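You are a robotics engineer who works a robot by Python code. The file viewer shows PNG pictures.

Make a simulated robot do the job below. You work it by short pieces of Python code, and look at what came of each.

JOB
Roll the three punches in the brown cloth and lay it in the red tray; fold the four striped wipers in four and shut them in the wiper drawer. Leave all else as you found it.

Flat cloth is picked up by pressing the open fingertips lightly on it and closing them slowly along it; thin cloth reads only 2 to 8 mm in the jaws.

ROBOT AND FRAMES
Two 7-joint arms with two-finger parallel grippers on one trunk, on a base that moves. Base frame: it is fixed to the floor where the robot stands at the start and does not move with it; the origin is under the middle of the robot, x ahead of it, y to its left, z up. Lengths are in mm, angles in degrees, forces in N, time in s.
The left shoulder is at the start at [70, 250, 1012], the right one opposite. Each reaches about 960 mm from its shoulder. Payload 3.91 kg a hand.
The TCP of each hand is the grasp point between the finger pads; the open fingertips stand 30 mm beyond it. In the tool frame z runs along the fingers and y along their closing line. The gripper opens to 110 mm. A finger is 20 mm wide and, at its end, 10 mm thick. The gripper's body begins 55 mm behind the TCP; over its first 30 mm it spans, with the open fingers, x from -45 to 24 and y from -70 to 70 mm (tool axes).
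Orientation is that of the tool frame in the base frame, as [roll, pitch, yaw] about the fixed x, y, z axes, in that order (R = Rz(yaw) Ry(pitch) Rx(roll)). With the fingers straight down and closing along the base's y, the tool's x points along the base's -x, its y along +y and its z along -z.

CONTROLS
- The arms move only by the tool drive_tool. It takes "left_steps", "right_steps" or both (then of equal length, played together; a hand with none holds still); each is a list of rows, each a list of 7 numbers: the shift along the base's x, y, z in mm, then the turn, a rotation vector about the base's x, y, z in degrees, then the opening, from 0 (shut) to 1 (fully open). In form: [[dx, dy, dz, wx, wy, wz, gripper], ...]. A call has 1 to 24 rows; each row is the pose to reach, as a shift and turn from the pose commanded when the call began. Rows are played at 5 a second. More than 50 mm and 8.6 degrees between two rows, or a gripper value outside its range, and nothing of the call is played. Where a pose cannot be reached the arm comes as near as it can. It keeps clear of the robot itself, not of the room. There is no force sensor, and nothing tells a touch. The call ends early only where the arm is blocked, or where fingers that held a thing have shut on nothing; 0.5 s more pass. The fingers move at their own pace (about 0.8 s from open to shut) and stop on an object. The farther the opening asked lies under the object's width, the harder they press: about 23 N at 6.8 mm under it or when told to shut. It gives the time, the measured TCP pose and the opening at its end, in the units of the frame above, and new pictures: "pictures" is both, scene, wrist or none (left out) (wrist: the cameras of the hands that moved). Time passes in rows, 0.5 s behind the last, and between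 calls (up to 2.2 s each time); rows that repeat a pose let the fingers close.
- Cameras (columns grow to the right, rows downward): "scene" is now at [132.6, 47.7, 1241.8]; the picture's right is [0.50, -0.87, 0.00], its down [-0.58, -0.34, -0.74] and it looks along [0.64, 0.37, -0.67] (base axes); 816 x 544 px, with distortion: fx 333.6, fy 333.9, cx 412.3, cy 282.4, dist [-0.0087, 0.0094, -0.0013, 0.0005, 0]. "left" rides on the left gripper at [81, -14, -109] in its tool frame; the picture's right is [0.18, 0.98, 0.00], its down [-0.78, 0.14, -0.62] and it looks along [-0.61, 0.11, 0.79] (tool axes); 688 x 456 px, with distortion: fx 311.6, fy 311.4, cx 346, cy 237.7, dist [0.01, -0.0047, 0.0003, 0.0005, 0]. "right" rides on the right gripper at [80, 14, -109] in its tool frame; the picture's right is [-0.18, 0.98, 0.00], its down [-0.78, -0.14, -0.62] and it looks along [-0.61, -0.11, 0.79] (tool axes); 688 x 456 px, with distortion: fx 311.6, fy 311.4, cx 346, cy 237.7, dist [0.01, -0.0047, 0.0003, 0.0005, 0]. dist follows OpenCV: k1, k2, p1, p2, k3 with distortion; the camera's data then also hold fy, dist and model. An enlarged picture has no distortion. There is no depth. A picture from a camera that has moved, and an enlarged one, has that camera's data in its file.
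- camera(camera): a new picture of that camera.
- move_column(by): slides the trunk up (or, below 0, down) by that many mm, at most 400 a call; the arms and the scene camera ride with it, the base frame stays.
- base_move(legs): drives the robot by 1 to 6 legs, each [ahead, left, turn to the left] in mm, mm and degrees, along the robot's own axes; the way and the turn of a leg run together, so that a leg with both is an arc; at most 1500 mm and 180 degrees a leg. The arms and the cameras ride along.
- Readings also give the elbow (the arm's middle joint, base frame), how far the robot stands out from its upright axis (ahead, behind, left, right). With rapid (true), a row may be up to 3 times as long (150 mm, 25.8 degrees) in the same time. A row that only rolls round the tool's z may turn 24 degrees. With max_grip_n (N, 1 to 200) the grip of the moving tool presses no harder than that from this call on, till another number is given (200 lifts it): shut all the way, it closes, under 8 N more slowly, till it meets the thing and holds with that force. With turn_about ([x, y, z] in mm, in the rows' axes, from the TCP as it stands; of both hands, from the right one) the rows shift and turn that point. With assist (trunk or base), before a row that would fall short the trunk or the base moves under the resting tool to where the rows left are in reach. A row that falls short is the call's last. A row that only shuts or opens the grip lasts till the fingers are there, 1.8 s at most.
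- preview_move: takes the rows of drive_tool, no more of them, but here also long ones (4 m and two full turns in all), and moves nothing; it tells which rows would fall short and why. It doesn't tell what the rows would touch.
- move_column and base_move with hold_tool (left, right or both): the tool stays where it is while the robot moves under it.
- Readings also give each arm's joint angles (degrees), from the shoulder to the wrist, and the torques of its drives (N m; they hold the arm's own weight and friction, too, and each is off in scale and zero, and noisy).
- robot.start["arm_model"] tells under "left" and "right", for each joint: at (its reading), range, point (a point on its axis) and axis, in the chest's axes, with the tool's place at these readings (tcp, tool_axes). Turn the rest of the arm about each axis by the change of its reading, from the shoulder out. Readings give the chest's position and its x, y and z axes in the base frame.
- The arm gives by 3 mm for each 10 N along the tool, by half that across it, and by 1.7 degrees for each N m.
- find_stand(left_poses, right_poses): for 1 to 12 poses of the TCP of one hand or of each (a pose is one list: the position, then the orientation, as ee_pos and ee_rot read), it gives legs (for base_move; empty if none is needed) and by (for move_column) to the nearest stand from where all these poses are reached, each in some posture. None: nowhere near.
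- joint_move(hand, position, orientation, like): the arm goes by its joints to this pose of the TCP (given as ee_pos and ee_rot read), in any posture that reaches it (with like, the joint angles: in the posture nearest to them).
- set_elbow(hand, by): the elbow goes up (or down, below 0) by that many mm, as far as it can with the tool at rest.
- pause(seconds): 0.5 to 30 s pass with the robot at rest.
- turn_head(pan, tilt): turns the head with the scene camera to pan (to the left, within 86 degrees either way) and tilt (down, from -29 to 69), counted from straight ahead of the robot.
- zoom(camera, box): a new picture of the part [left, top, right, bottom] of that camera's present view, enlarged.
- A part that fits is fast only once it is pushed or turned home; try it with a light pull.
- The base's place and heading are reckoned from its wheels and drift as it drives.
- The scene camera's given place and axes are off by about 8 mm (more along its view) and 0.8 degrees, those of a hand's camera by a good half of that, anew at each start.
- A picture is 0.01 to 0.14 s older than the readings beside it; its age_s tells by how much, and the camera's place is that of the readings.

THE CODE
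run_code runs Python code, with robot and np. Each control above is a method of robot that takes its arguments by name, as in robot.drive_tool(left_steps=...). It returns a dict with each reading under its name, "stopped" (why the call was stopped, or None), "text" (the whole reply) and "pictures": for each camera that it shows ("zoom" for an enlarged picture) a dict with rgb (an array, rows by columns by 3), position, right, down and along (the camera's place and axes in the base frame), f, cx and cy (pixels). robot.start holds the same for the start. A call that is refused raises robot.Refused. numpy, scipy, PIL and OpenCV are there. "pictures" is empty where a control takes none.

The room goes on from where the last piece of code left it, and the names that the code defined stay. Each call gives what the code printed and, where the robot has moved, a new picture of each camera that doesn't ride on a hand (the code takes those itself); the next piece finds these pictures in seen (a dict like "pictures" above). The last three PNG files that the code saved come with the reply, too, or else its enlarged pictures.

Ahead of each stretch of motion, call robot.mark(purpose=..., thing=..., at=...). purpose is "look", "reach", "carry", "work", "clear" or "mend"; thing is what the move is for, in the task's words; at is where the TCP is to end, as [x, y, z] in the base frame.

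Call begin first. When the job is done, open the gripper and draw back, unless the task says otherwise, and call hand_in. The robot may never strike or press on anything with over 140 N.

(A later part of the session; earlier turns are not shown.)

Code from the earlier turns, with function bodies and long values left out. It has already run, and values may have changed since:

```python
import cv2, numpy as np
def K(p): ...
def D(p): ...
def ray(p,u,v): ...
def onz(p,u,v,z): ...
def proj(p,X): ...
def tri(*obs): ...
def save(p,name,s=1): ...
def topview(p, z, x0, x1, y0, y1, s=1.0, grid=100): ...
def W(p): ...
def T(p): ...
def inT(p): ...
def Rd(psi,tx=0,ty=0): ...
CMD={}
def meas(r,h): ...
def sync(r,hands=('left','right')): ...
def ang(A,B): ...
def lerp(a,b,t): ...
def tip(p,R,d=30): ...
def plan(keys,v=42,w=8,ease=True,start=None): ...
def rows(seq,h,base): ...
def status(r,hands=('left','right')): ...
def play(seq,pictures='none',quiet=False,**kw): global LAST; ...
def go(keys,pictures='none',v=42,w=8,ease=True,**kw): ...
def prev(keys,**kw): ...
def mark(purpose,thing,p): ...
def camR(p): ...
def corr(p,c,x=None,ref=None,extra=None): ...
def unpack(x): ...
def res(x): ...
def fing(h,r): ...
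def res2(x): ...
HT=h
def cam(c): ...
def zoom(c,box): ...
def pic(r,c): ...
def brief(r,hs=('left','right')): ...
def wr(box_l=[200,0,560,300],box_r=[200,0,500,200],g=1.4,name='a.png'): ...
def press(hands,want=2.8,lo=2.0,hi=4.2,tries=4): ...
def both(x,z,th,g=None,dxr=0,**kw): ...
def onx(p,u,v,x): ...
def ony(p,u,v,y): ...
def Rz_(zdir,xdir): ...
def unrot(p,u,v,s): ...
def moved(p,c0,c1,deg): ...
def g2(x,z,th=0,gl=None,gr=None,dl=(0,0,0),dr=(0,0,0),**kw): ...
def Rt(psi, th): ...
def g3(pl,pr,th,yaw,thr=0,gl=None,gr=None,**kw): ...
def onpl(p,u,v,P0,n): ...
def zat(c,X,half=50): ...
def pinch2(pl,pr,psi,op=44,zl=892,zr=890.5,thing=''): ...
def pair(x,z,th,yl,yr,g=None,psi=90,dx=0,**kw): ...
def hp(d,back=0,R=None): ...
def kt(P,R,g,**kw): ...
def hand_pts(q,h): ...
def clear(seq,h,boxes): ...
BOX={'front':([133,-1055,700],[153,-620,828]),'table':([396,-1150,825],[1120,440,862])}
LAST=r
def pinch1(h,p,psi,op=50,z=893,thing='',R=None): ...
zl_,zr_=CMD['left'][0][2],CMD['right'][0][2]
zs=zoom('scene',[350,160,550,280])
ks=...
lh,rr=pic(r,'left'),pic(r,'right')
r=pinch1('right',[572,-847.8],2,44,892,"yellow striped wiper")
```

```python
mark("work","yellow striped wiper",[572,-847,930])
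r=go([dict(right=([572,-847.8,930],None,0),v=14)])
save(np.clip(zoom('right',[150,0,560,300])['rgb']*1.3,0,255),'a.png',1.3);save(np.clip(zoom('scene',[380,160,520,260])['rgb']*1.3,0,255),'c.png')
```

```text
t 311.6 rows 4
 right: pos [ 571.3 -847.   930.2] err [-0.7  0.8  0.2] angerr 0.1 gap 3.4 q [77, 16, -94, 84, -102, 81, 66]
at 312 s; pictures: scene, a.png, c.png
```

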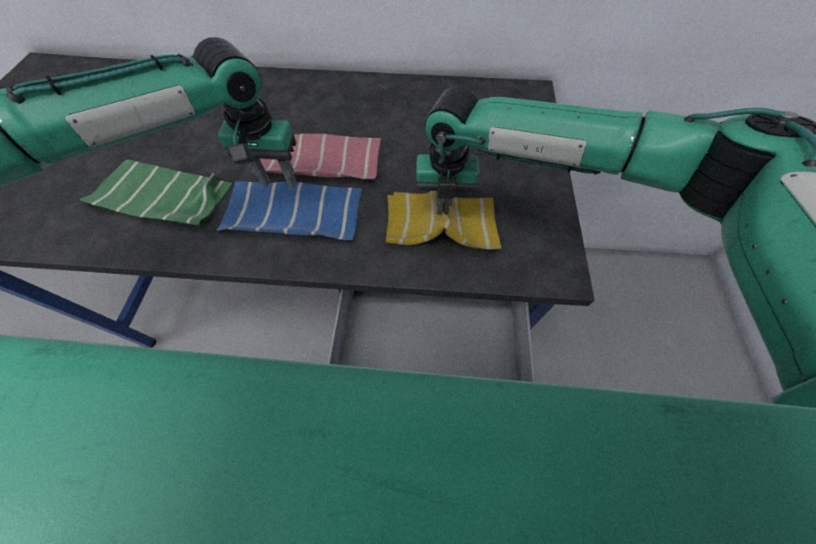

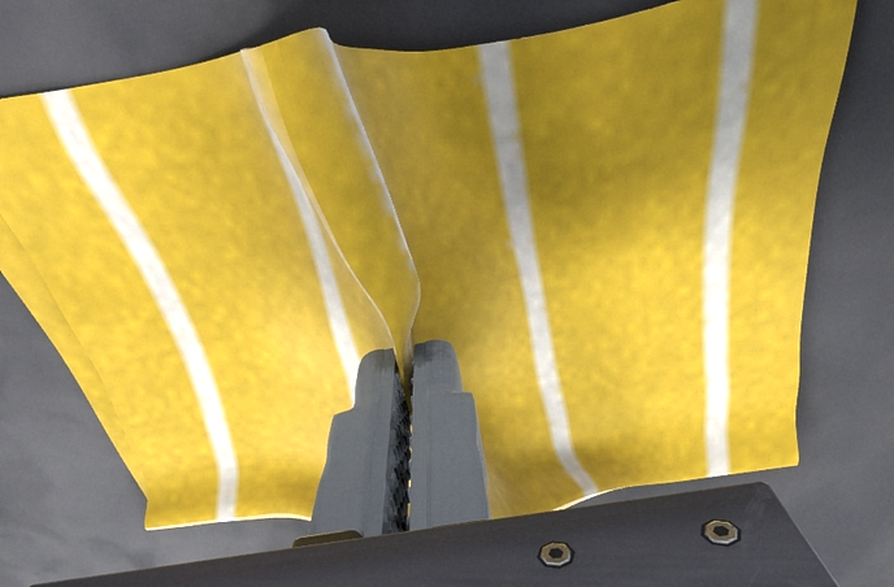

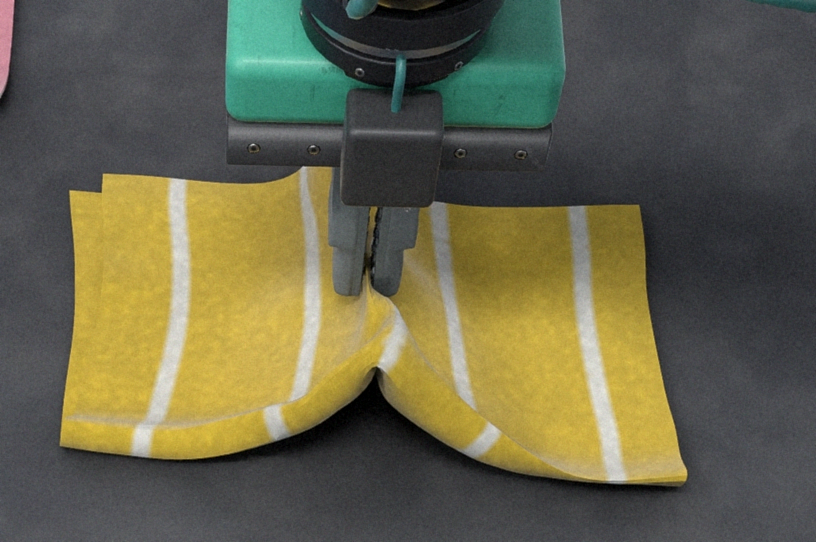

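```python
mark("work","yellow striped wiper",[560,-860,1055])
r=go([dict(right=([572,-848,1020],None,0),v=22,r=15),dict(right=([555,-865,1055],Rd(0),0),v=22)],pictures='wrist')
save(np.clip(zoom('right',[150,0,560,300])['rgb']*1.3,0,255),'a.png',1.3);save(np.clip(zoom('scene',[380,130,530,260])['rgb']*1.3,0,255),'c.png',1.2)
```

```text
t 313.5 rows 7
 right: pos [ 554.4 -863.5 1055.1] err [-0.6  1.5  0.1] angerr 0.2 gap 3.4 q [87, 21, -89, 93, -93, 90, 72]
at 316 s; pictures: scene, a.png, c.png
```

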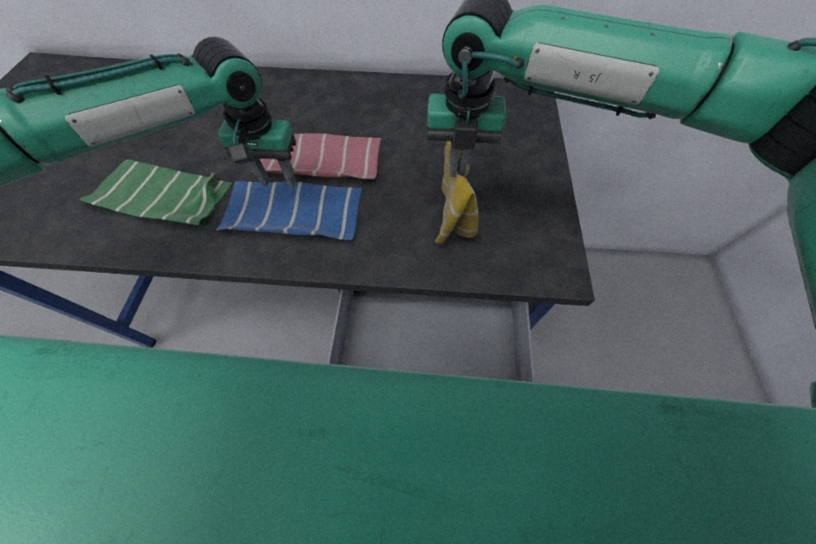

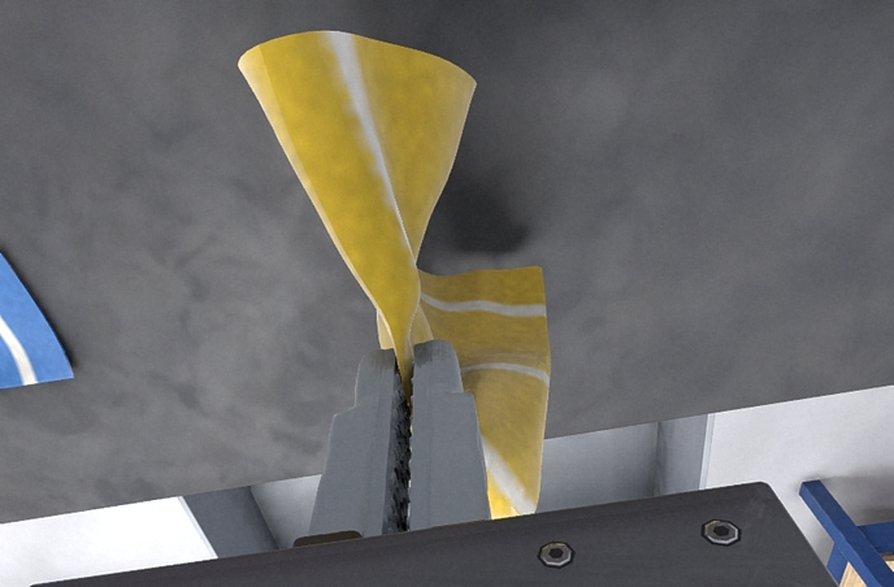

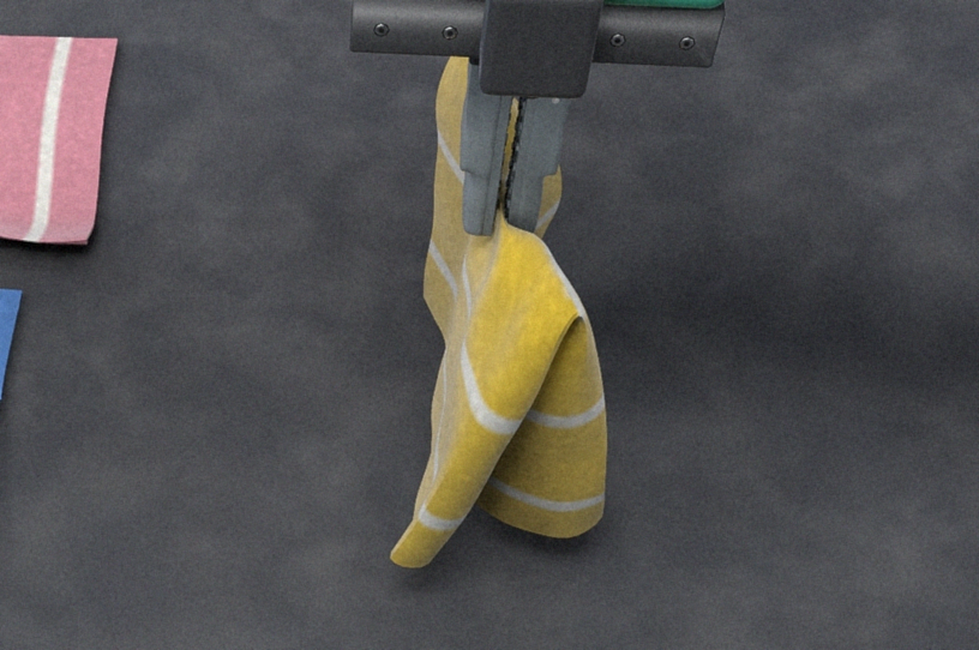

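```python
zr=zoom('right',[200,200,520,330]);save(np.clip(zr['rgb']*1.0,0,255),'a.png',1.5)
zs=zoom('scene',[320,270,560,400]);save(np.clip(zs['rgb']*1.5,0,255),'b.png',1.3)
lh=cam('left');save(lh,'c.png',1.3)
```

```text
at 317 s; pictures: a.png, b.png, c.png
```

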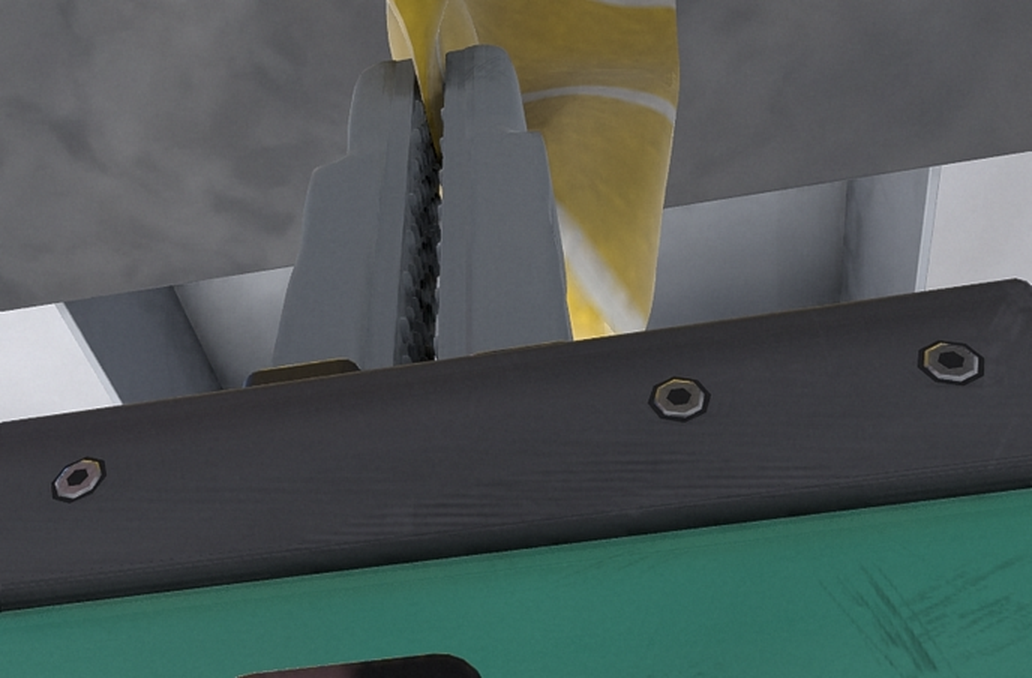

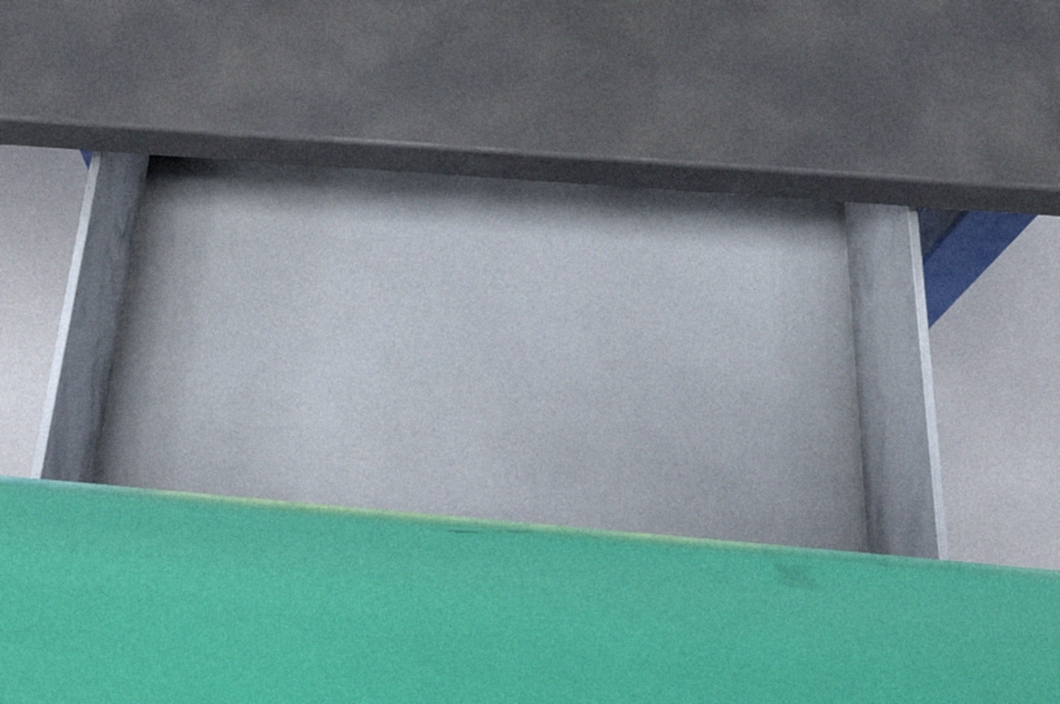

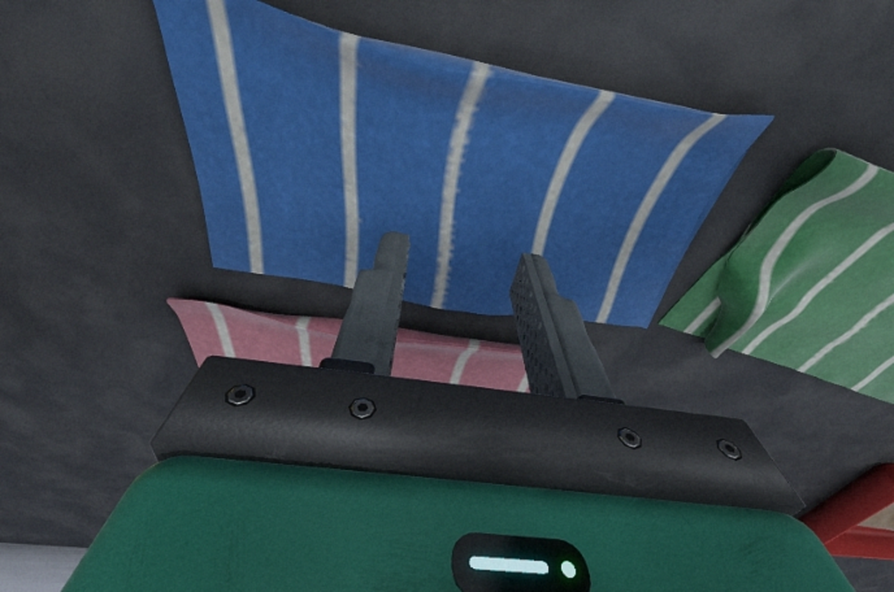

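```python
f=1/1.5;g_=1/1.3
def wid(zz,p,a,b): return onz(p,*a,zz)[1]-onz(p,*b,zz)[1]
from scipy.optimize import brentq
for nm,(a,b),(c,d) in(('rim',((92*f,350*f),(925*f,230*f)),((70*g_,320*g_),(924*g_,380*g_))),('floor',((199*f,340*f),(844*f,240*f)),((122*g_,320*g_),(858*g_,380*g_)))):
    zz=brentq(lambda z:wid(z,zr,a,b)-wid(z,zs,c,d),600,900);print(nm,zz,onz(zr,*a,zz),onz(zr,*b,zz),onz(zs,*c,zz),onz(zs,*d,zz))
```

```text
rim 814.4384789768735 [ 334.8 -640.9  814.4] [  338.1 -1032.4   814.4] [ 320.4 -647.2  814.4] [  320.2 -1038.7   814.4]
floor 710.1728974370876 [ 242.3 -639.1  710.2] [  251.2 -1031.1   710.2] [ 357.6 -647.1  710.2] [  352.9 -1039.1   710.2]
at 317 s; pictures: none, as the robot has not moved
```

```python
print(CMD)
print(BOX)
s=cam('scene'); save(s,'s.png',1.5)
r_=cam('right'); save(r_,'r.png',1.5)
l_=cam('left'); save(l_,'l.png',1.5)
```

```text
{'left': (array([ 570., -520.,  985.]), array([[-1.,  0.,  0.],
       [ 0.,  1.,  0.],
       [ 0.,  0., -1.]]), np.float64(44.0)), 'right': (array([ 555., -865., 1055.]), array([[ 1.,  0.,  0.],
       [-0., -1.,  0.],
       [ 0.,  0., -1.]]), np.float64(0.0))}
{'front': ([133, -1055, 700], [153, -620, 828]), 'table': ([396, -1150, 825], [1120, 440, 862])}
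at 317 s; pictures: s.png, r.png, l.png
```

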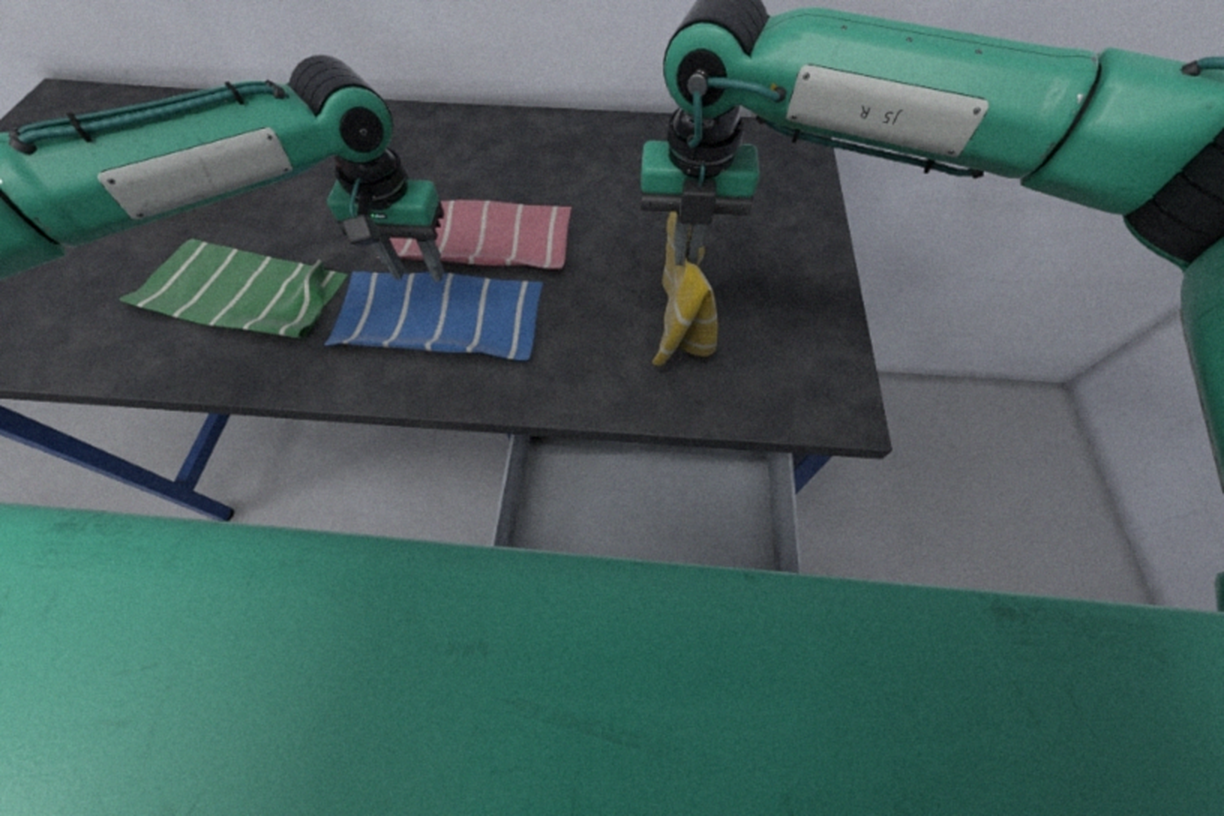

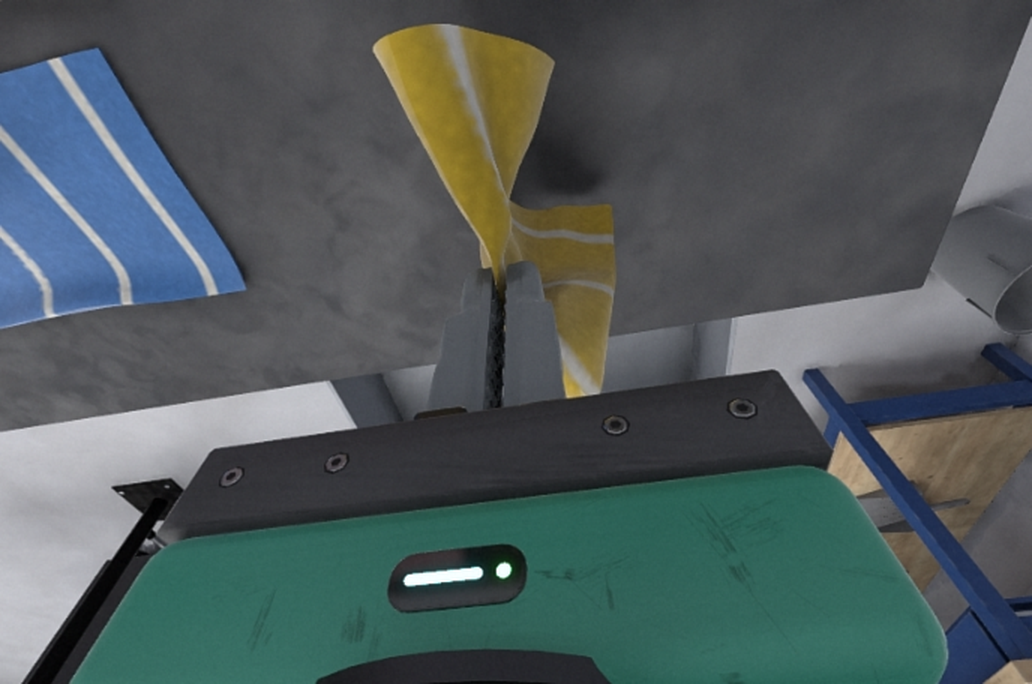

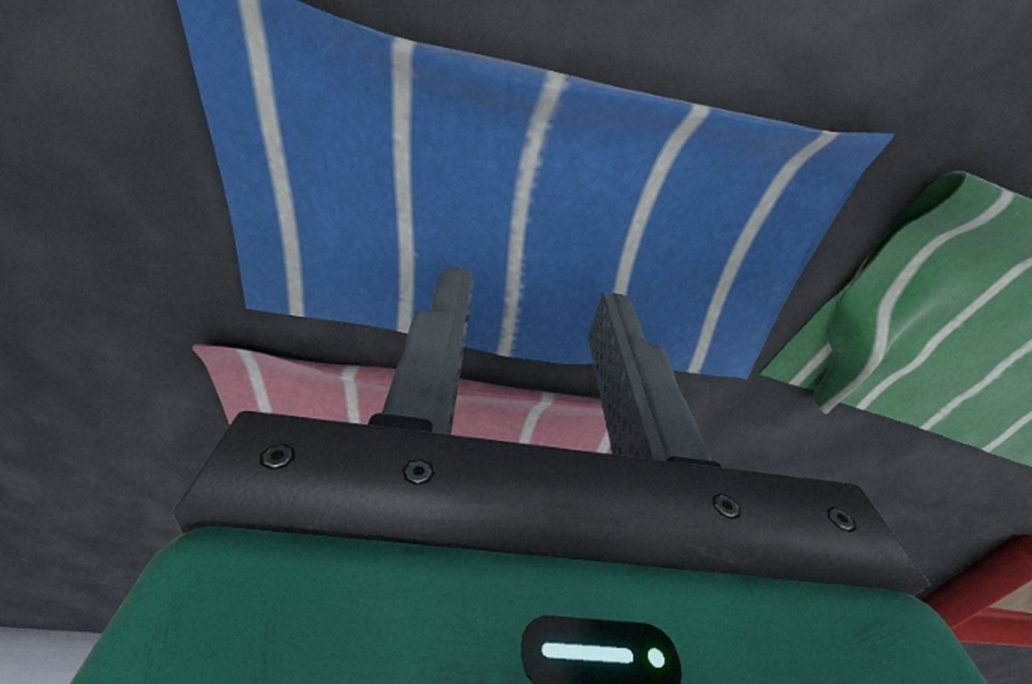

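```python
z1=zat('scene',[555,-865,960],60); save(z1,'z.png',1.2)
s=cam('scene'); save(topview(s,HT,350,950,-1100,100,1.0),'t.png',1)
print(LAST['text'])
```

```text
time_s: 313.5
left_ee_pos: [687.9, 684.5, 984.8]
left_ee_rot: [179.8, 0.1, -165.5]
left_finger_gap: 43.1
left_joint angles: [76.6, 54.4, -85.9, 98.8, 80.8, -84.4, 45.7]
left_joint torques: [29.14, 3.54, 4.8, 3.52, 0.16, -0.11, 0.03]
left_elbow: [358.1, 855.3, 1217.0]
right_ee_pos: [758.8, 346.8, 1055.1]
right_ee_rot: [179.9, 0.1, 14.6]
right_finger_gap: 3.4
right_joint angles: [86.6, 20.6, -89.4, 93.4, -93.3, 89.6, 71.6]
right_joint torques: [23.71, 1.85, 11.15, 1.78, -0.13, 0.18, 0.16]
right_elbow: [709.9, -23.0, 1251.0]
right joints allow a turn about the tool's z of: [100.0, -240.0]
trunk travel left (down, up): [-708.0, 232.0]
robot x, y, heading: [183.3, 231.4, 13.2]
stands out: [690.0, 290.0, 640.0, 440.0]
chest position: [190.2, 236.7, 1273.2]
chest axes: [[0.9726, 0.2324, -0.0042], [-0.2325, 0.9726, -0.001], [0.0038, 0.002, 1.0]]
head pan, tilt: [5.1, 62.1]
at 317 s; pictures: z.png, t.png
```

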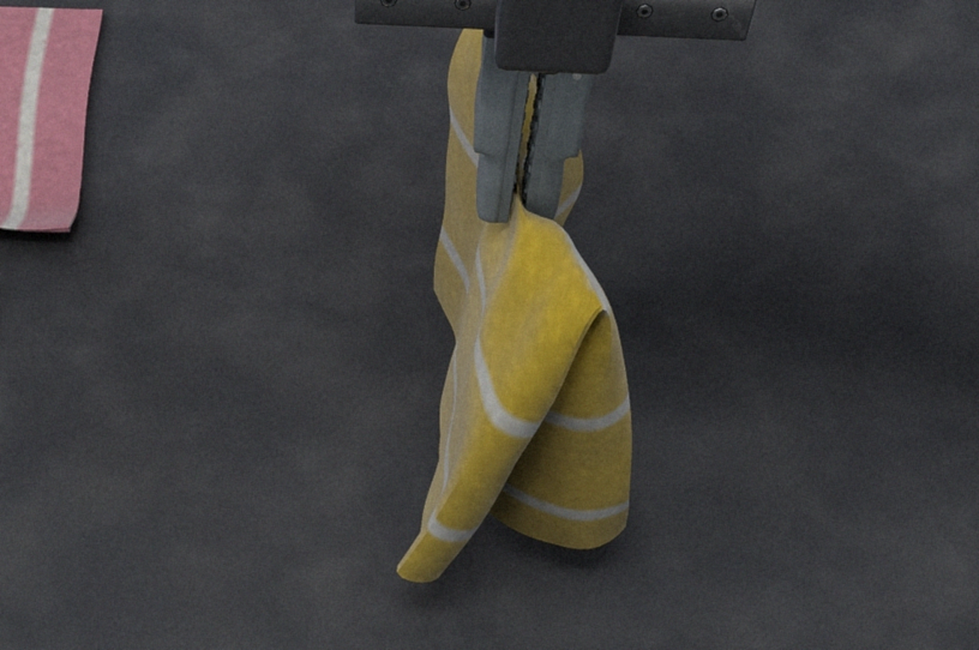

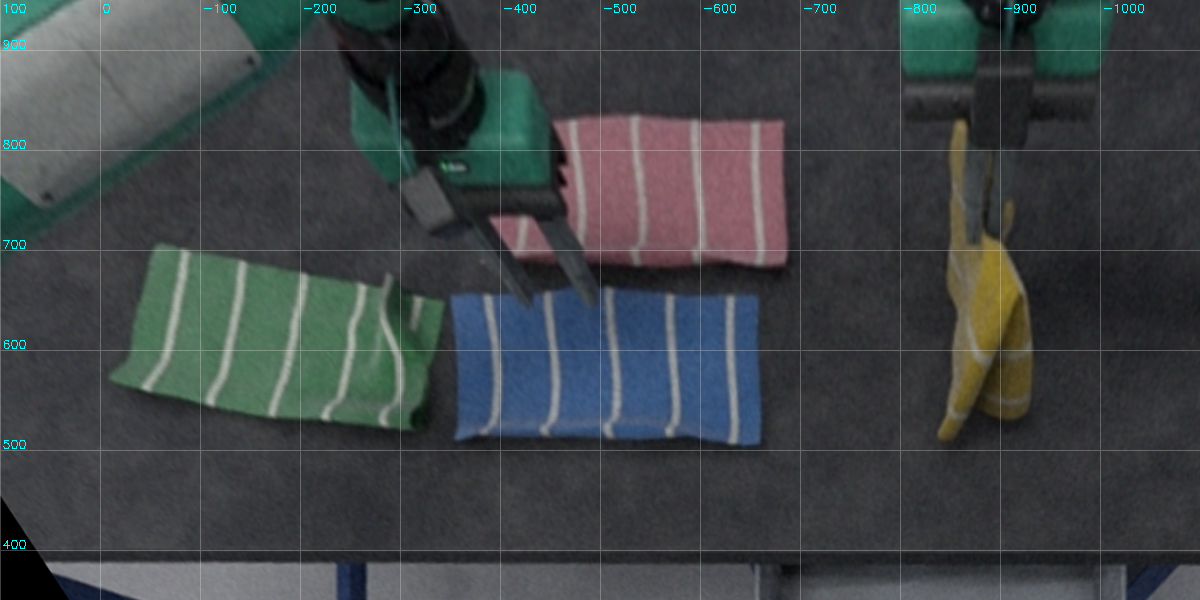

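```python
BOX.update(lwall=([153,-643,700],[600,-630,814]),rwall=([153,-1045,700],[600,-1032,814]),floor=([153,-1040,690],[600,-640,710]))
XD=268
ks=[kt([XD+10,-690,1035],Rt(0,0),0,r=80),kt([XD,-580,990],Rt(0,0),0,r=50),kt([XD,-580,862],Rt(0,8),0,r=40),kt([XD,-665,840],Rt(0,22),0,v=30)]
ks2=[kt([XD,-700,790],Rt(0,30),0,r=20,v=25),kt([XD,-730,750],Rt(0,30),0,r=20,v=25),kt([XD,-780,730],Rt(0,30),0,v=25)]
print(Rt(0,30)[:,2])
print(clear(plan(ks+ks2),'right',BOX)); prev(ks+ks2)
```

```text
[ 0.   0.5 -0.9]
{'front': (45.0, 21), 'table': (23.0, 20), 'lwall': (28.0, 17), 'rwall': (121.4, 23), 'floor': (15.0, 23)}
24 rows: every row is in reach
at 317 s; pictures: scene
```

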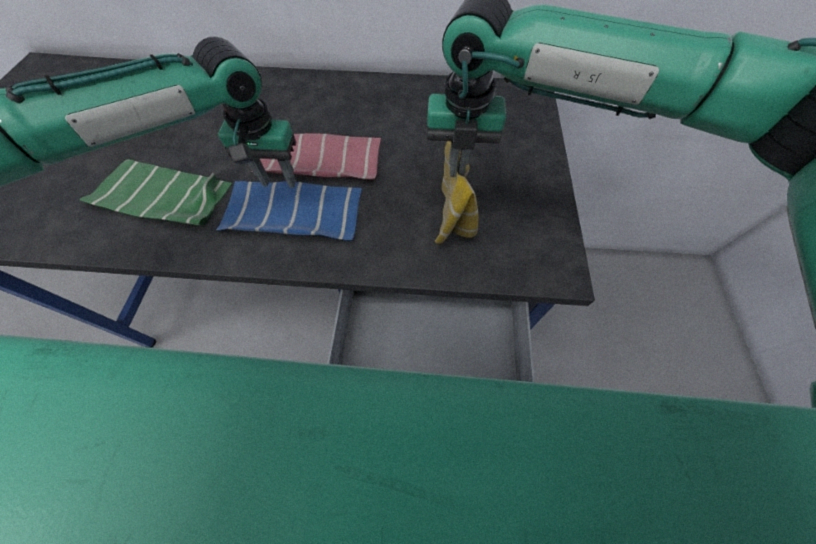

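```python
mark("carry","yellow striped wiper",tip([XD,-780,730],Rt(0,30)))
r=go(ks); brief(r,['right'])
s=cam('scene'); save(zat('scene',[XD,-660,850],80),'z.png',1.2)
save(cam('right'),'r.png',1.5); save(cam('left'),'l.png',1.5)
```

```text
t 320.4 rows 17
 right: pos [ 267.6 -674.8  868. ] err [-0.4  1.5  0.2] angerr 0.6 gap 3.4 q [68, 2, -110, 112, -129, 61, 119]
right err [-0.4  1.5  0.2] z 868.0 tq [16.33, -1.56, 9.53, 5.5] gap 3.4
at 321 s; pictures: scene, z.png, r.png, l.png
```

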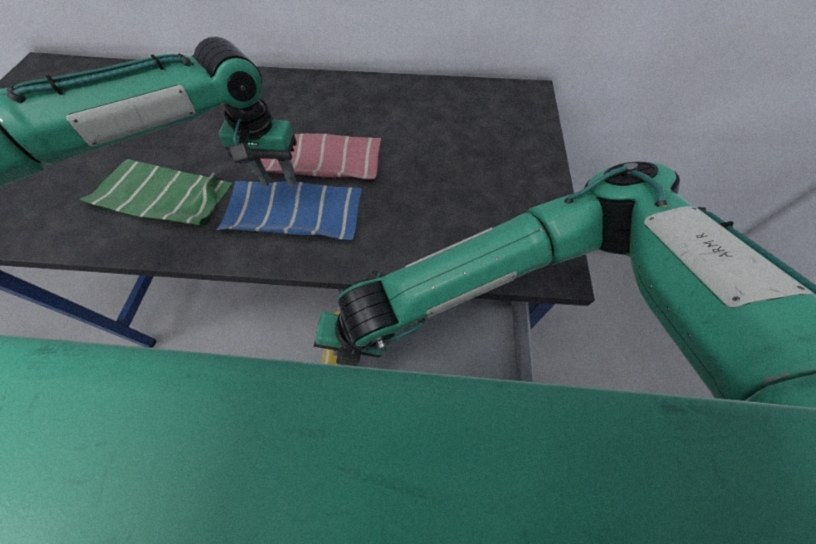

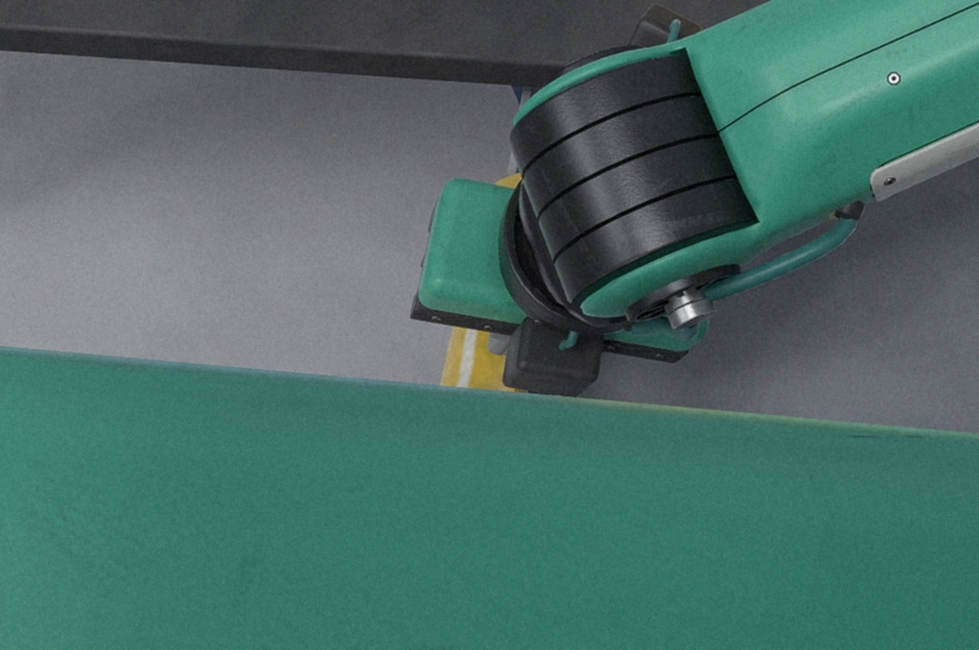

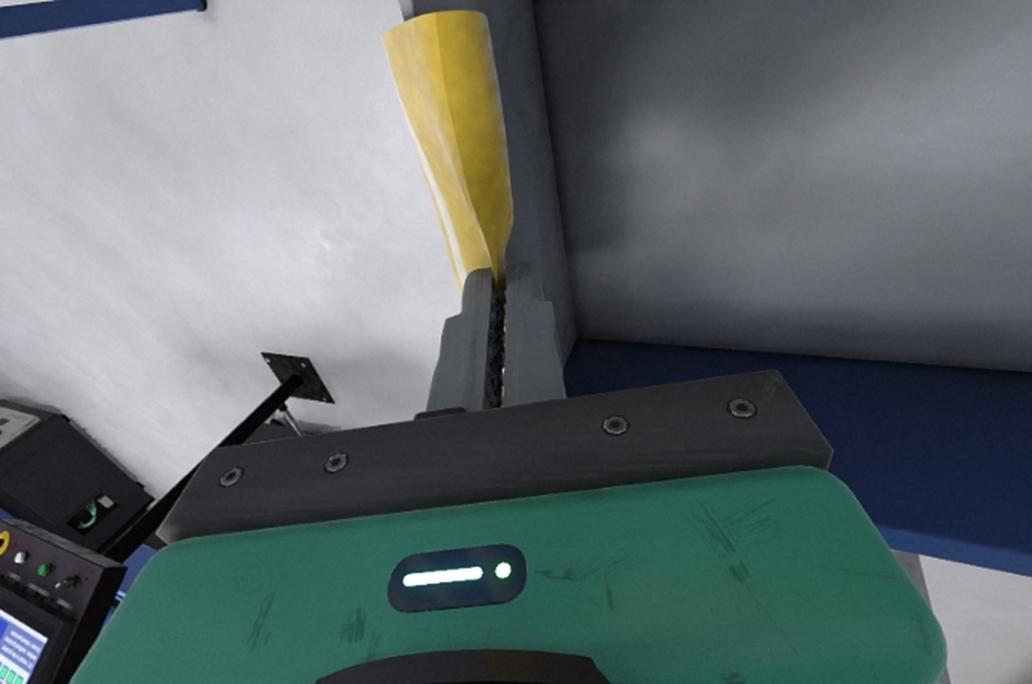

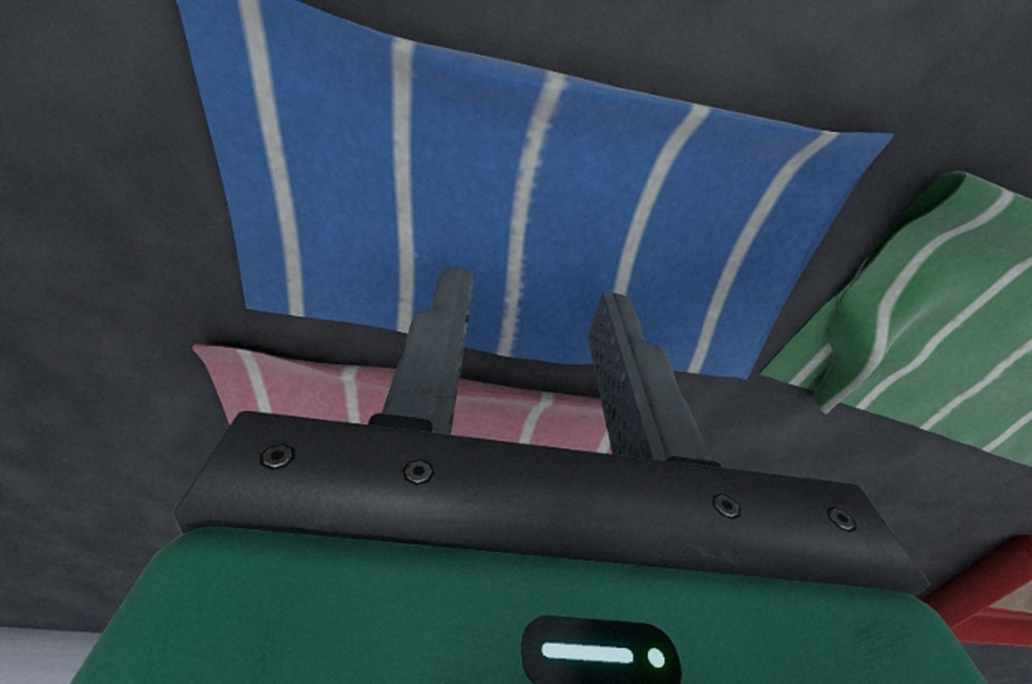

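```python
r=go(ks2); brief(r,['right'])
save(zat('scene',[XD+40,-730,720],60),'z.png',1.2)
p=cam('right');save(np.clip(p['rgb']*1.5,0,255),'r.png',1.5)
```

```text
t 323.5 rows 8
 right: pos [ 267.  -793.8  756.6] err [-1.   1.2  0.6] angerr 0.4 gap 3.4 q [59, 22, -120, 113, -149, 41, 114]
right err [-1.   1.2  0.6] z 756.6 tq [13.91, 1.77, 7.37, 7.05] gap 3.4
at 324 s; pictures: scene, z.png, r.png
```

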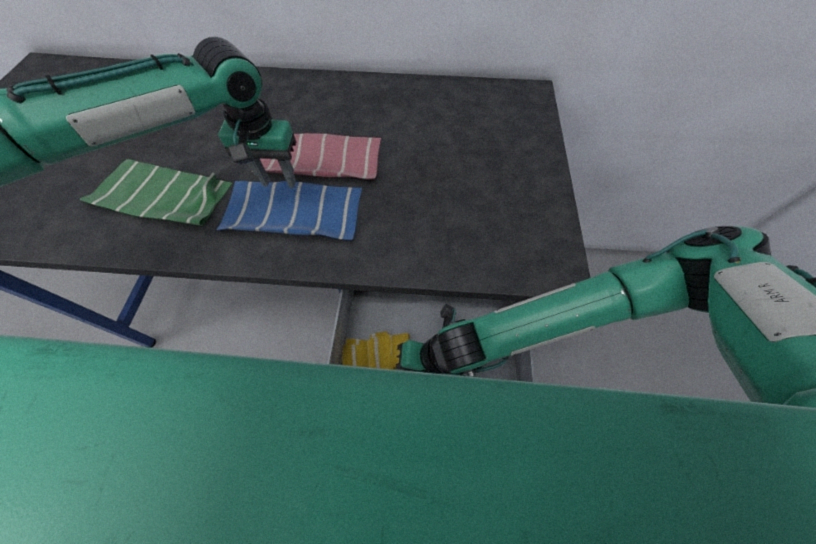

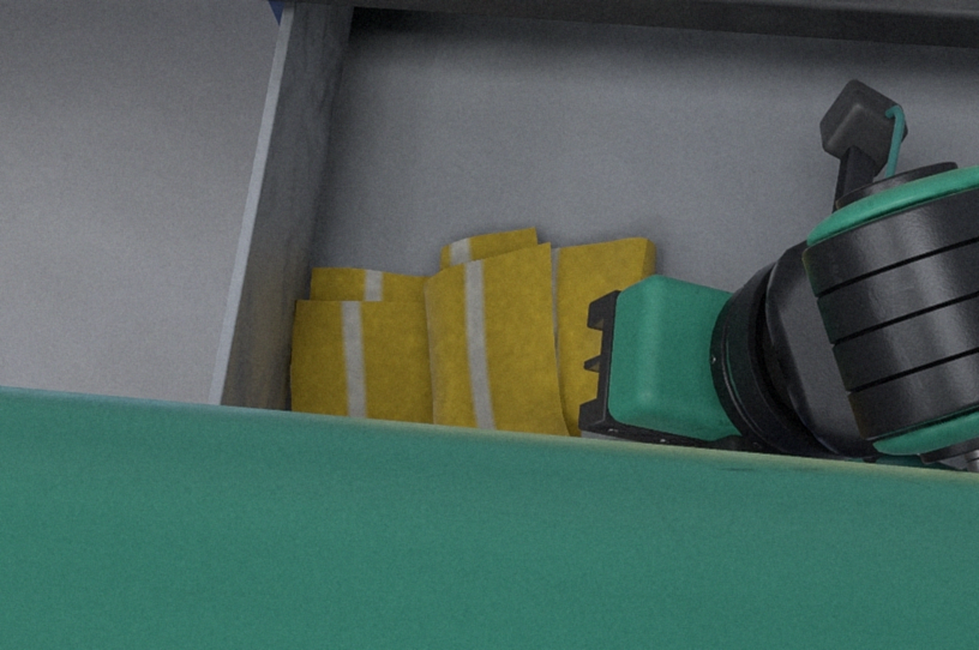

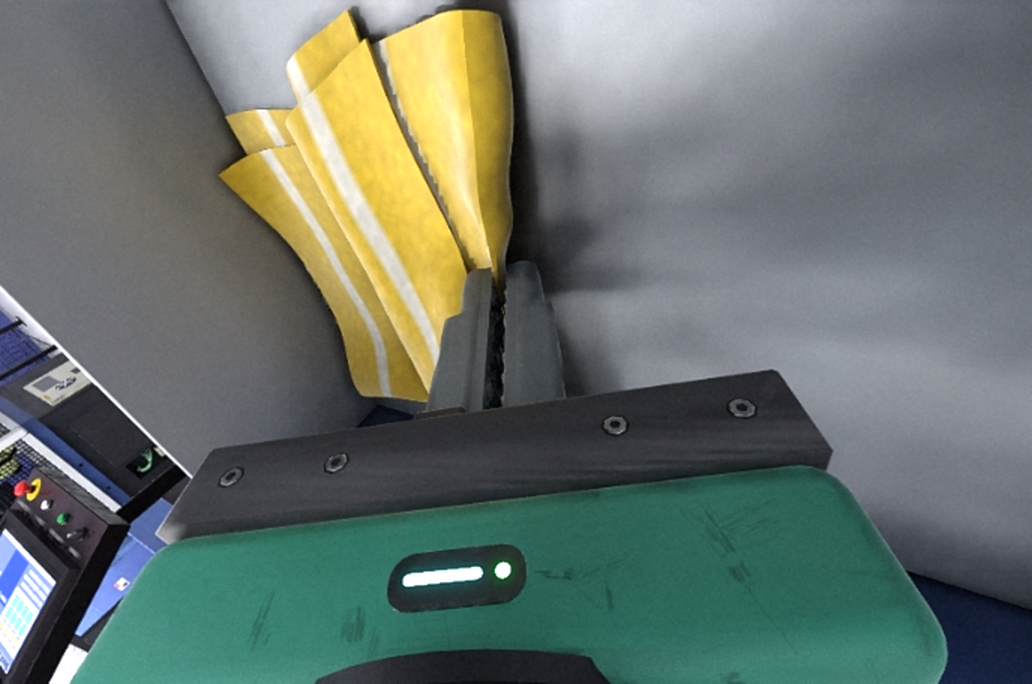

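```python
ks=[kt([XD,-735,800],Rt(0,15),0,r=30,v=30),kt([XD+5,-700,872],Rt(0,0),0,v=30)]
print(clear(plan(ks),'right',BOX))
mark("mend","yellow striped wiper",tip([XD+5,-700,872],Rt(0,0)))
r=go(ks); brief(r,['right'])
save(zat('scene',[XD+20,-700,800],60),'z.png',1.2)
p=cam('right');save(np.clip(p['rgb']*1.3,0,255),'r.png',1.5)
```

```text
{'front': (45.0, 0), 'table': (23.0, 0), 'lwall': (68.0, 5), 'rwall': (125.9, 0), 'floor': (19.4, 0)}
t 325.5 rows 7
 right: pos [ 272.  -699.5  902.6] err [-1.   0.5  0.6] angerr 0.2 gap 3.4 q [76, -6, -109, 109, -109, 78, 118]
right err [-1.   0.5  0.6] z 902.6 tq [16.28, -0.62, 9.68, 3.45] gap 3.4
at 328 s; pictures: scene, z.png, r.png
```

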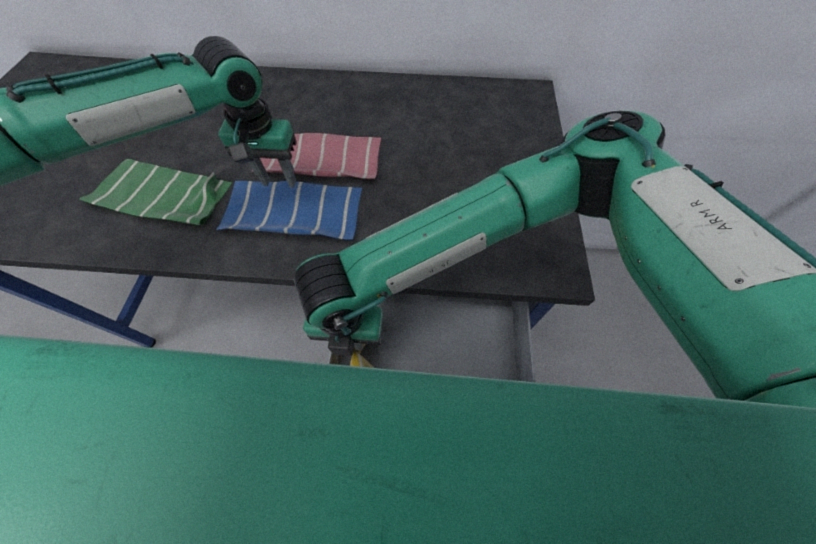

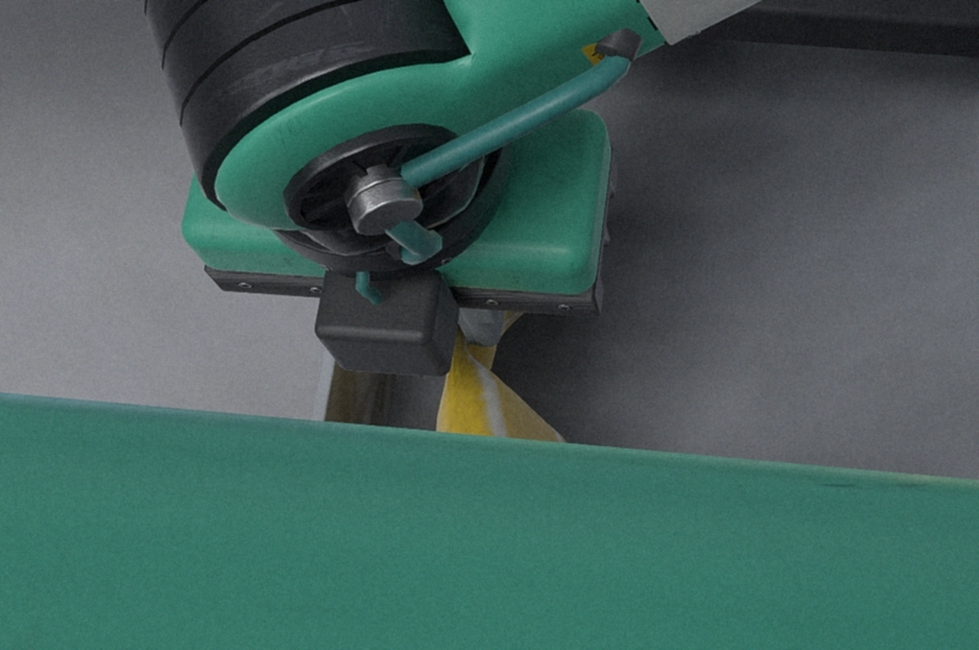

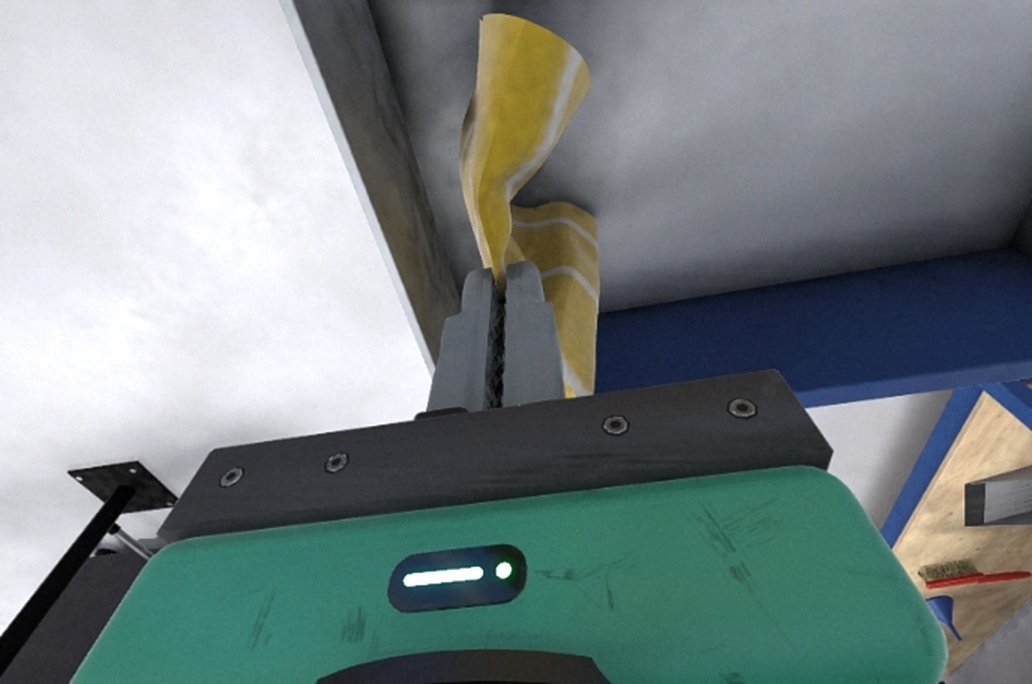

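```python
XD=275
ks=[kt([XD,-715,850],Rt(0,4),0,r=15,v=25),kt([XD,-800,816],Rt(0,18),0,r=30,v=25),kt([XD,-875,740],Rt(0,28),0,r=20,v=25),kt([XD,-912,728],Rt(0,28),0,v=25)]
print(clear(plan(ks),'right',BOX)); prev(ks)
mark("carry","yellow striped wiper",tip([XD,-912,728],Rt(0,28)))
r=go(ks); brief(r,['right'])
save(zat('scene',[XD+20,-850,720],60),'z.png',1.2)
p=cam('right');save(np.clip(p['rgb']*1.3,0,255),'r.png',1.5)
```

```text
{'front': (52.0, 9), 'table': (16.0, 8), 'lwall': (72.1, 0), 'rwall': (4.2, 11), 'floor': (13.3, 11)}
12 rows: every row is in reach
t 331.0 rows 12
 right: pos [ 274.7 -925.2  754.7] err [-0.3  0.9  0.2] angerr 0.3 gap 3.4 q [58, 42, -120, 119, -145, 36, 98]
right err [-0.3  0.9  0.2] z 754.7 tq [12.72, 5.33, 6.18, 7.13] gap 3.4
at 331 s; pictures: scene, z.png, r.png
```

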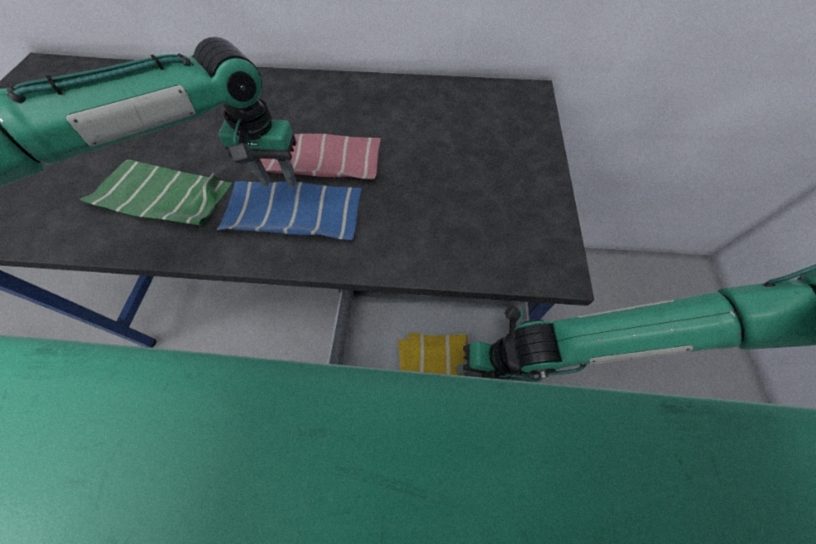

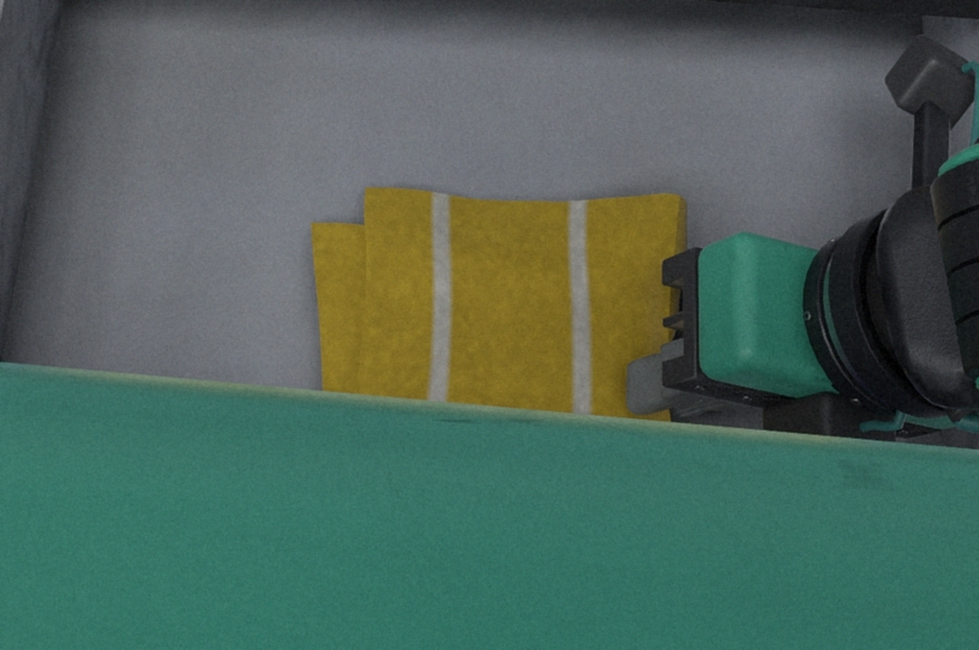

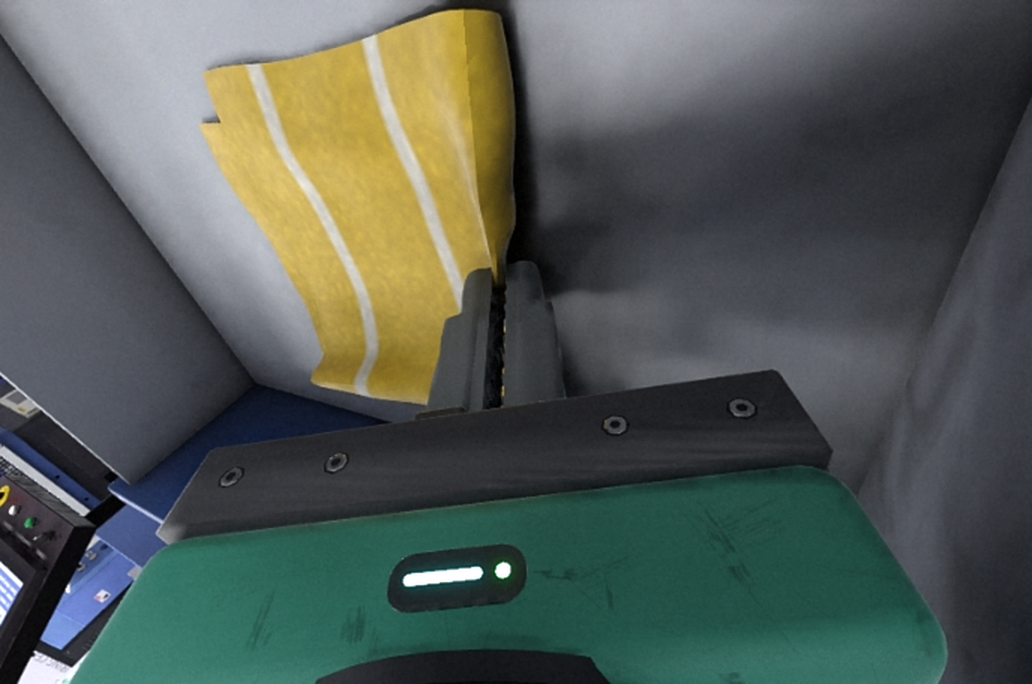

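```python
p=cam('right')
save(np.clip(topview(p,716,150,400,-1040,-700,2.5,50)*1.3,0,255),'t.png',1)
z=zoom('right',[150,170,330,290]); save(np.clip(z['rgb']*1.3,0,255),'z.png',1.2)
```

```text
at 331 s; pictures: t.png, z.png
```

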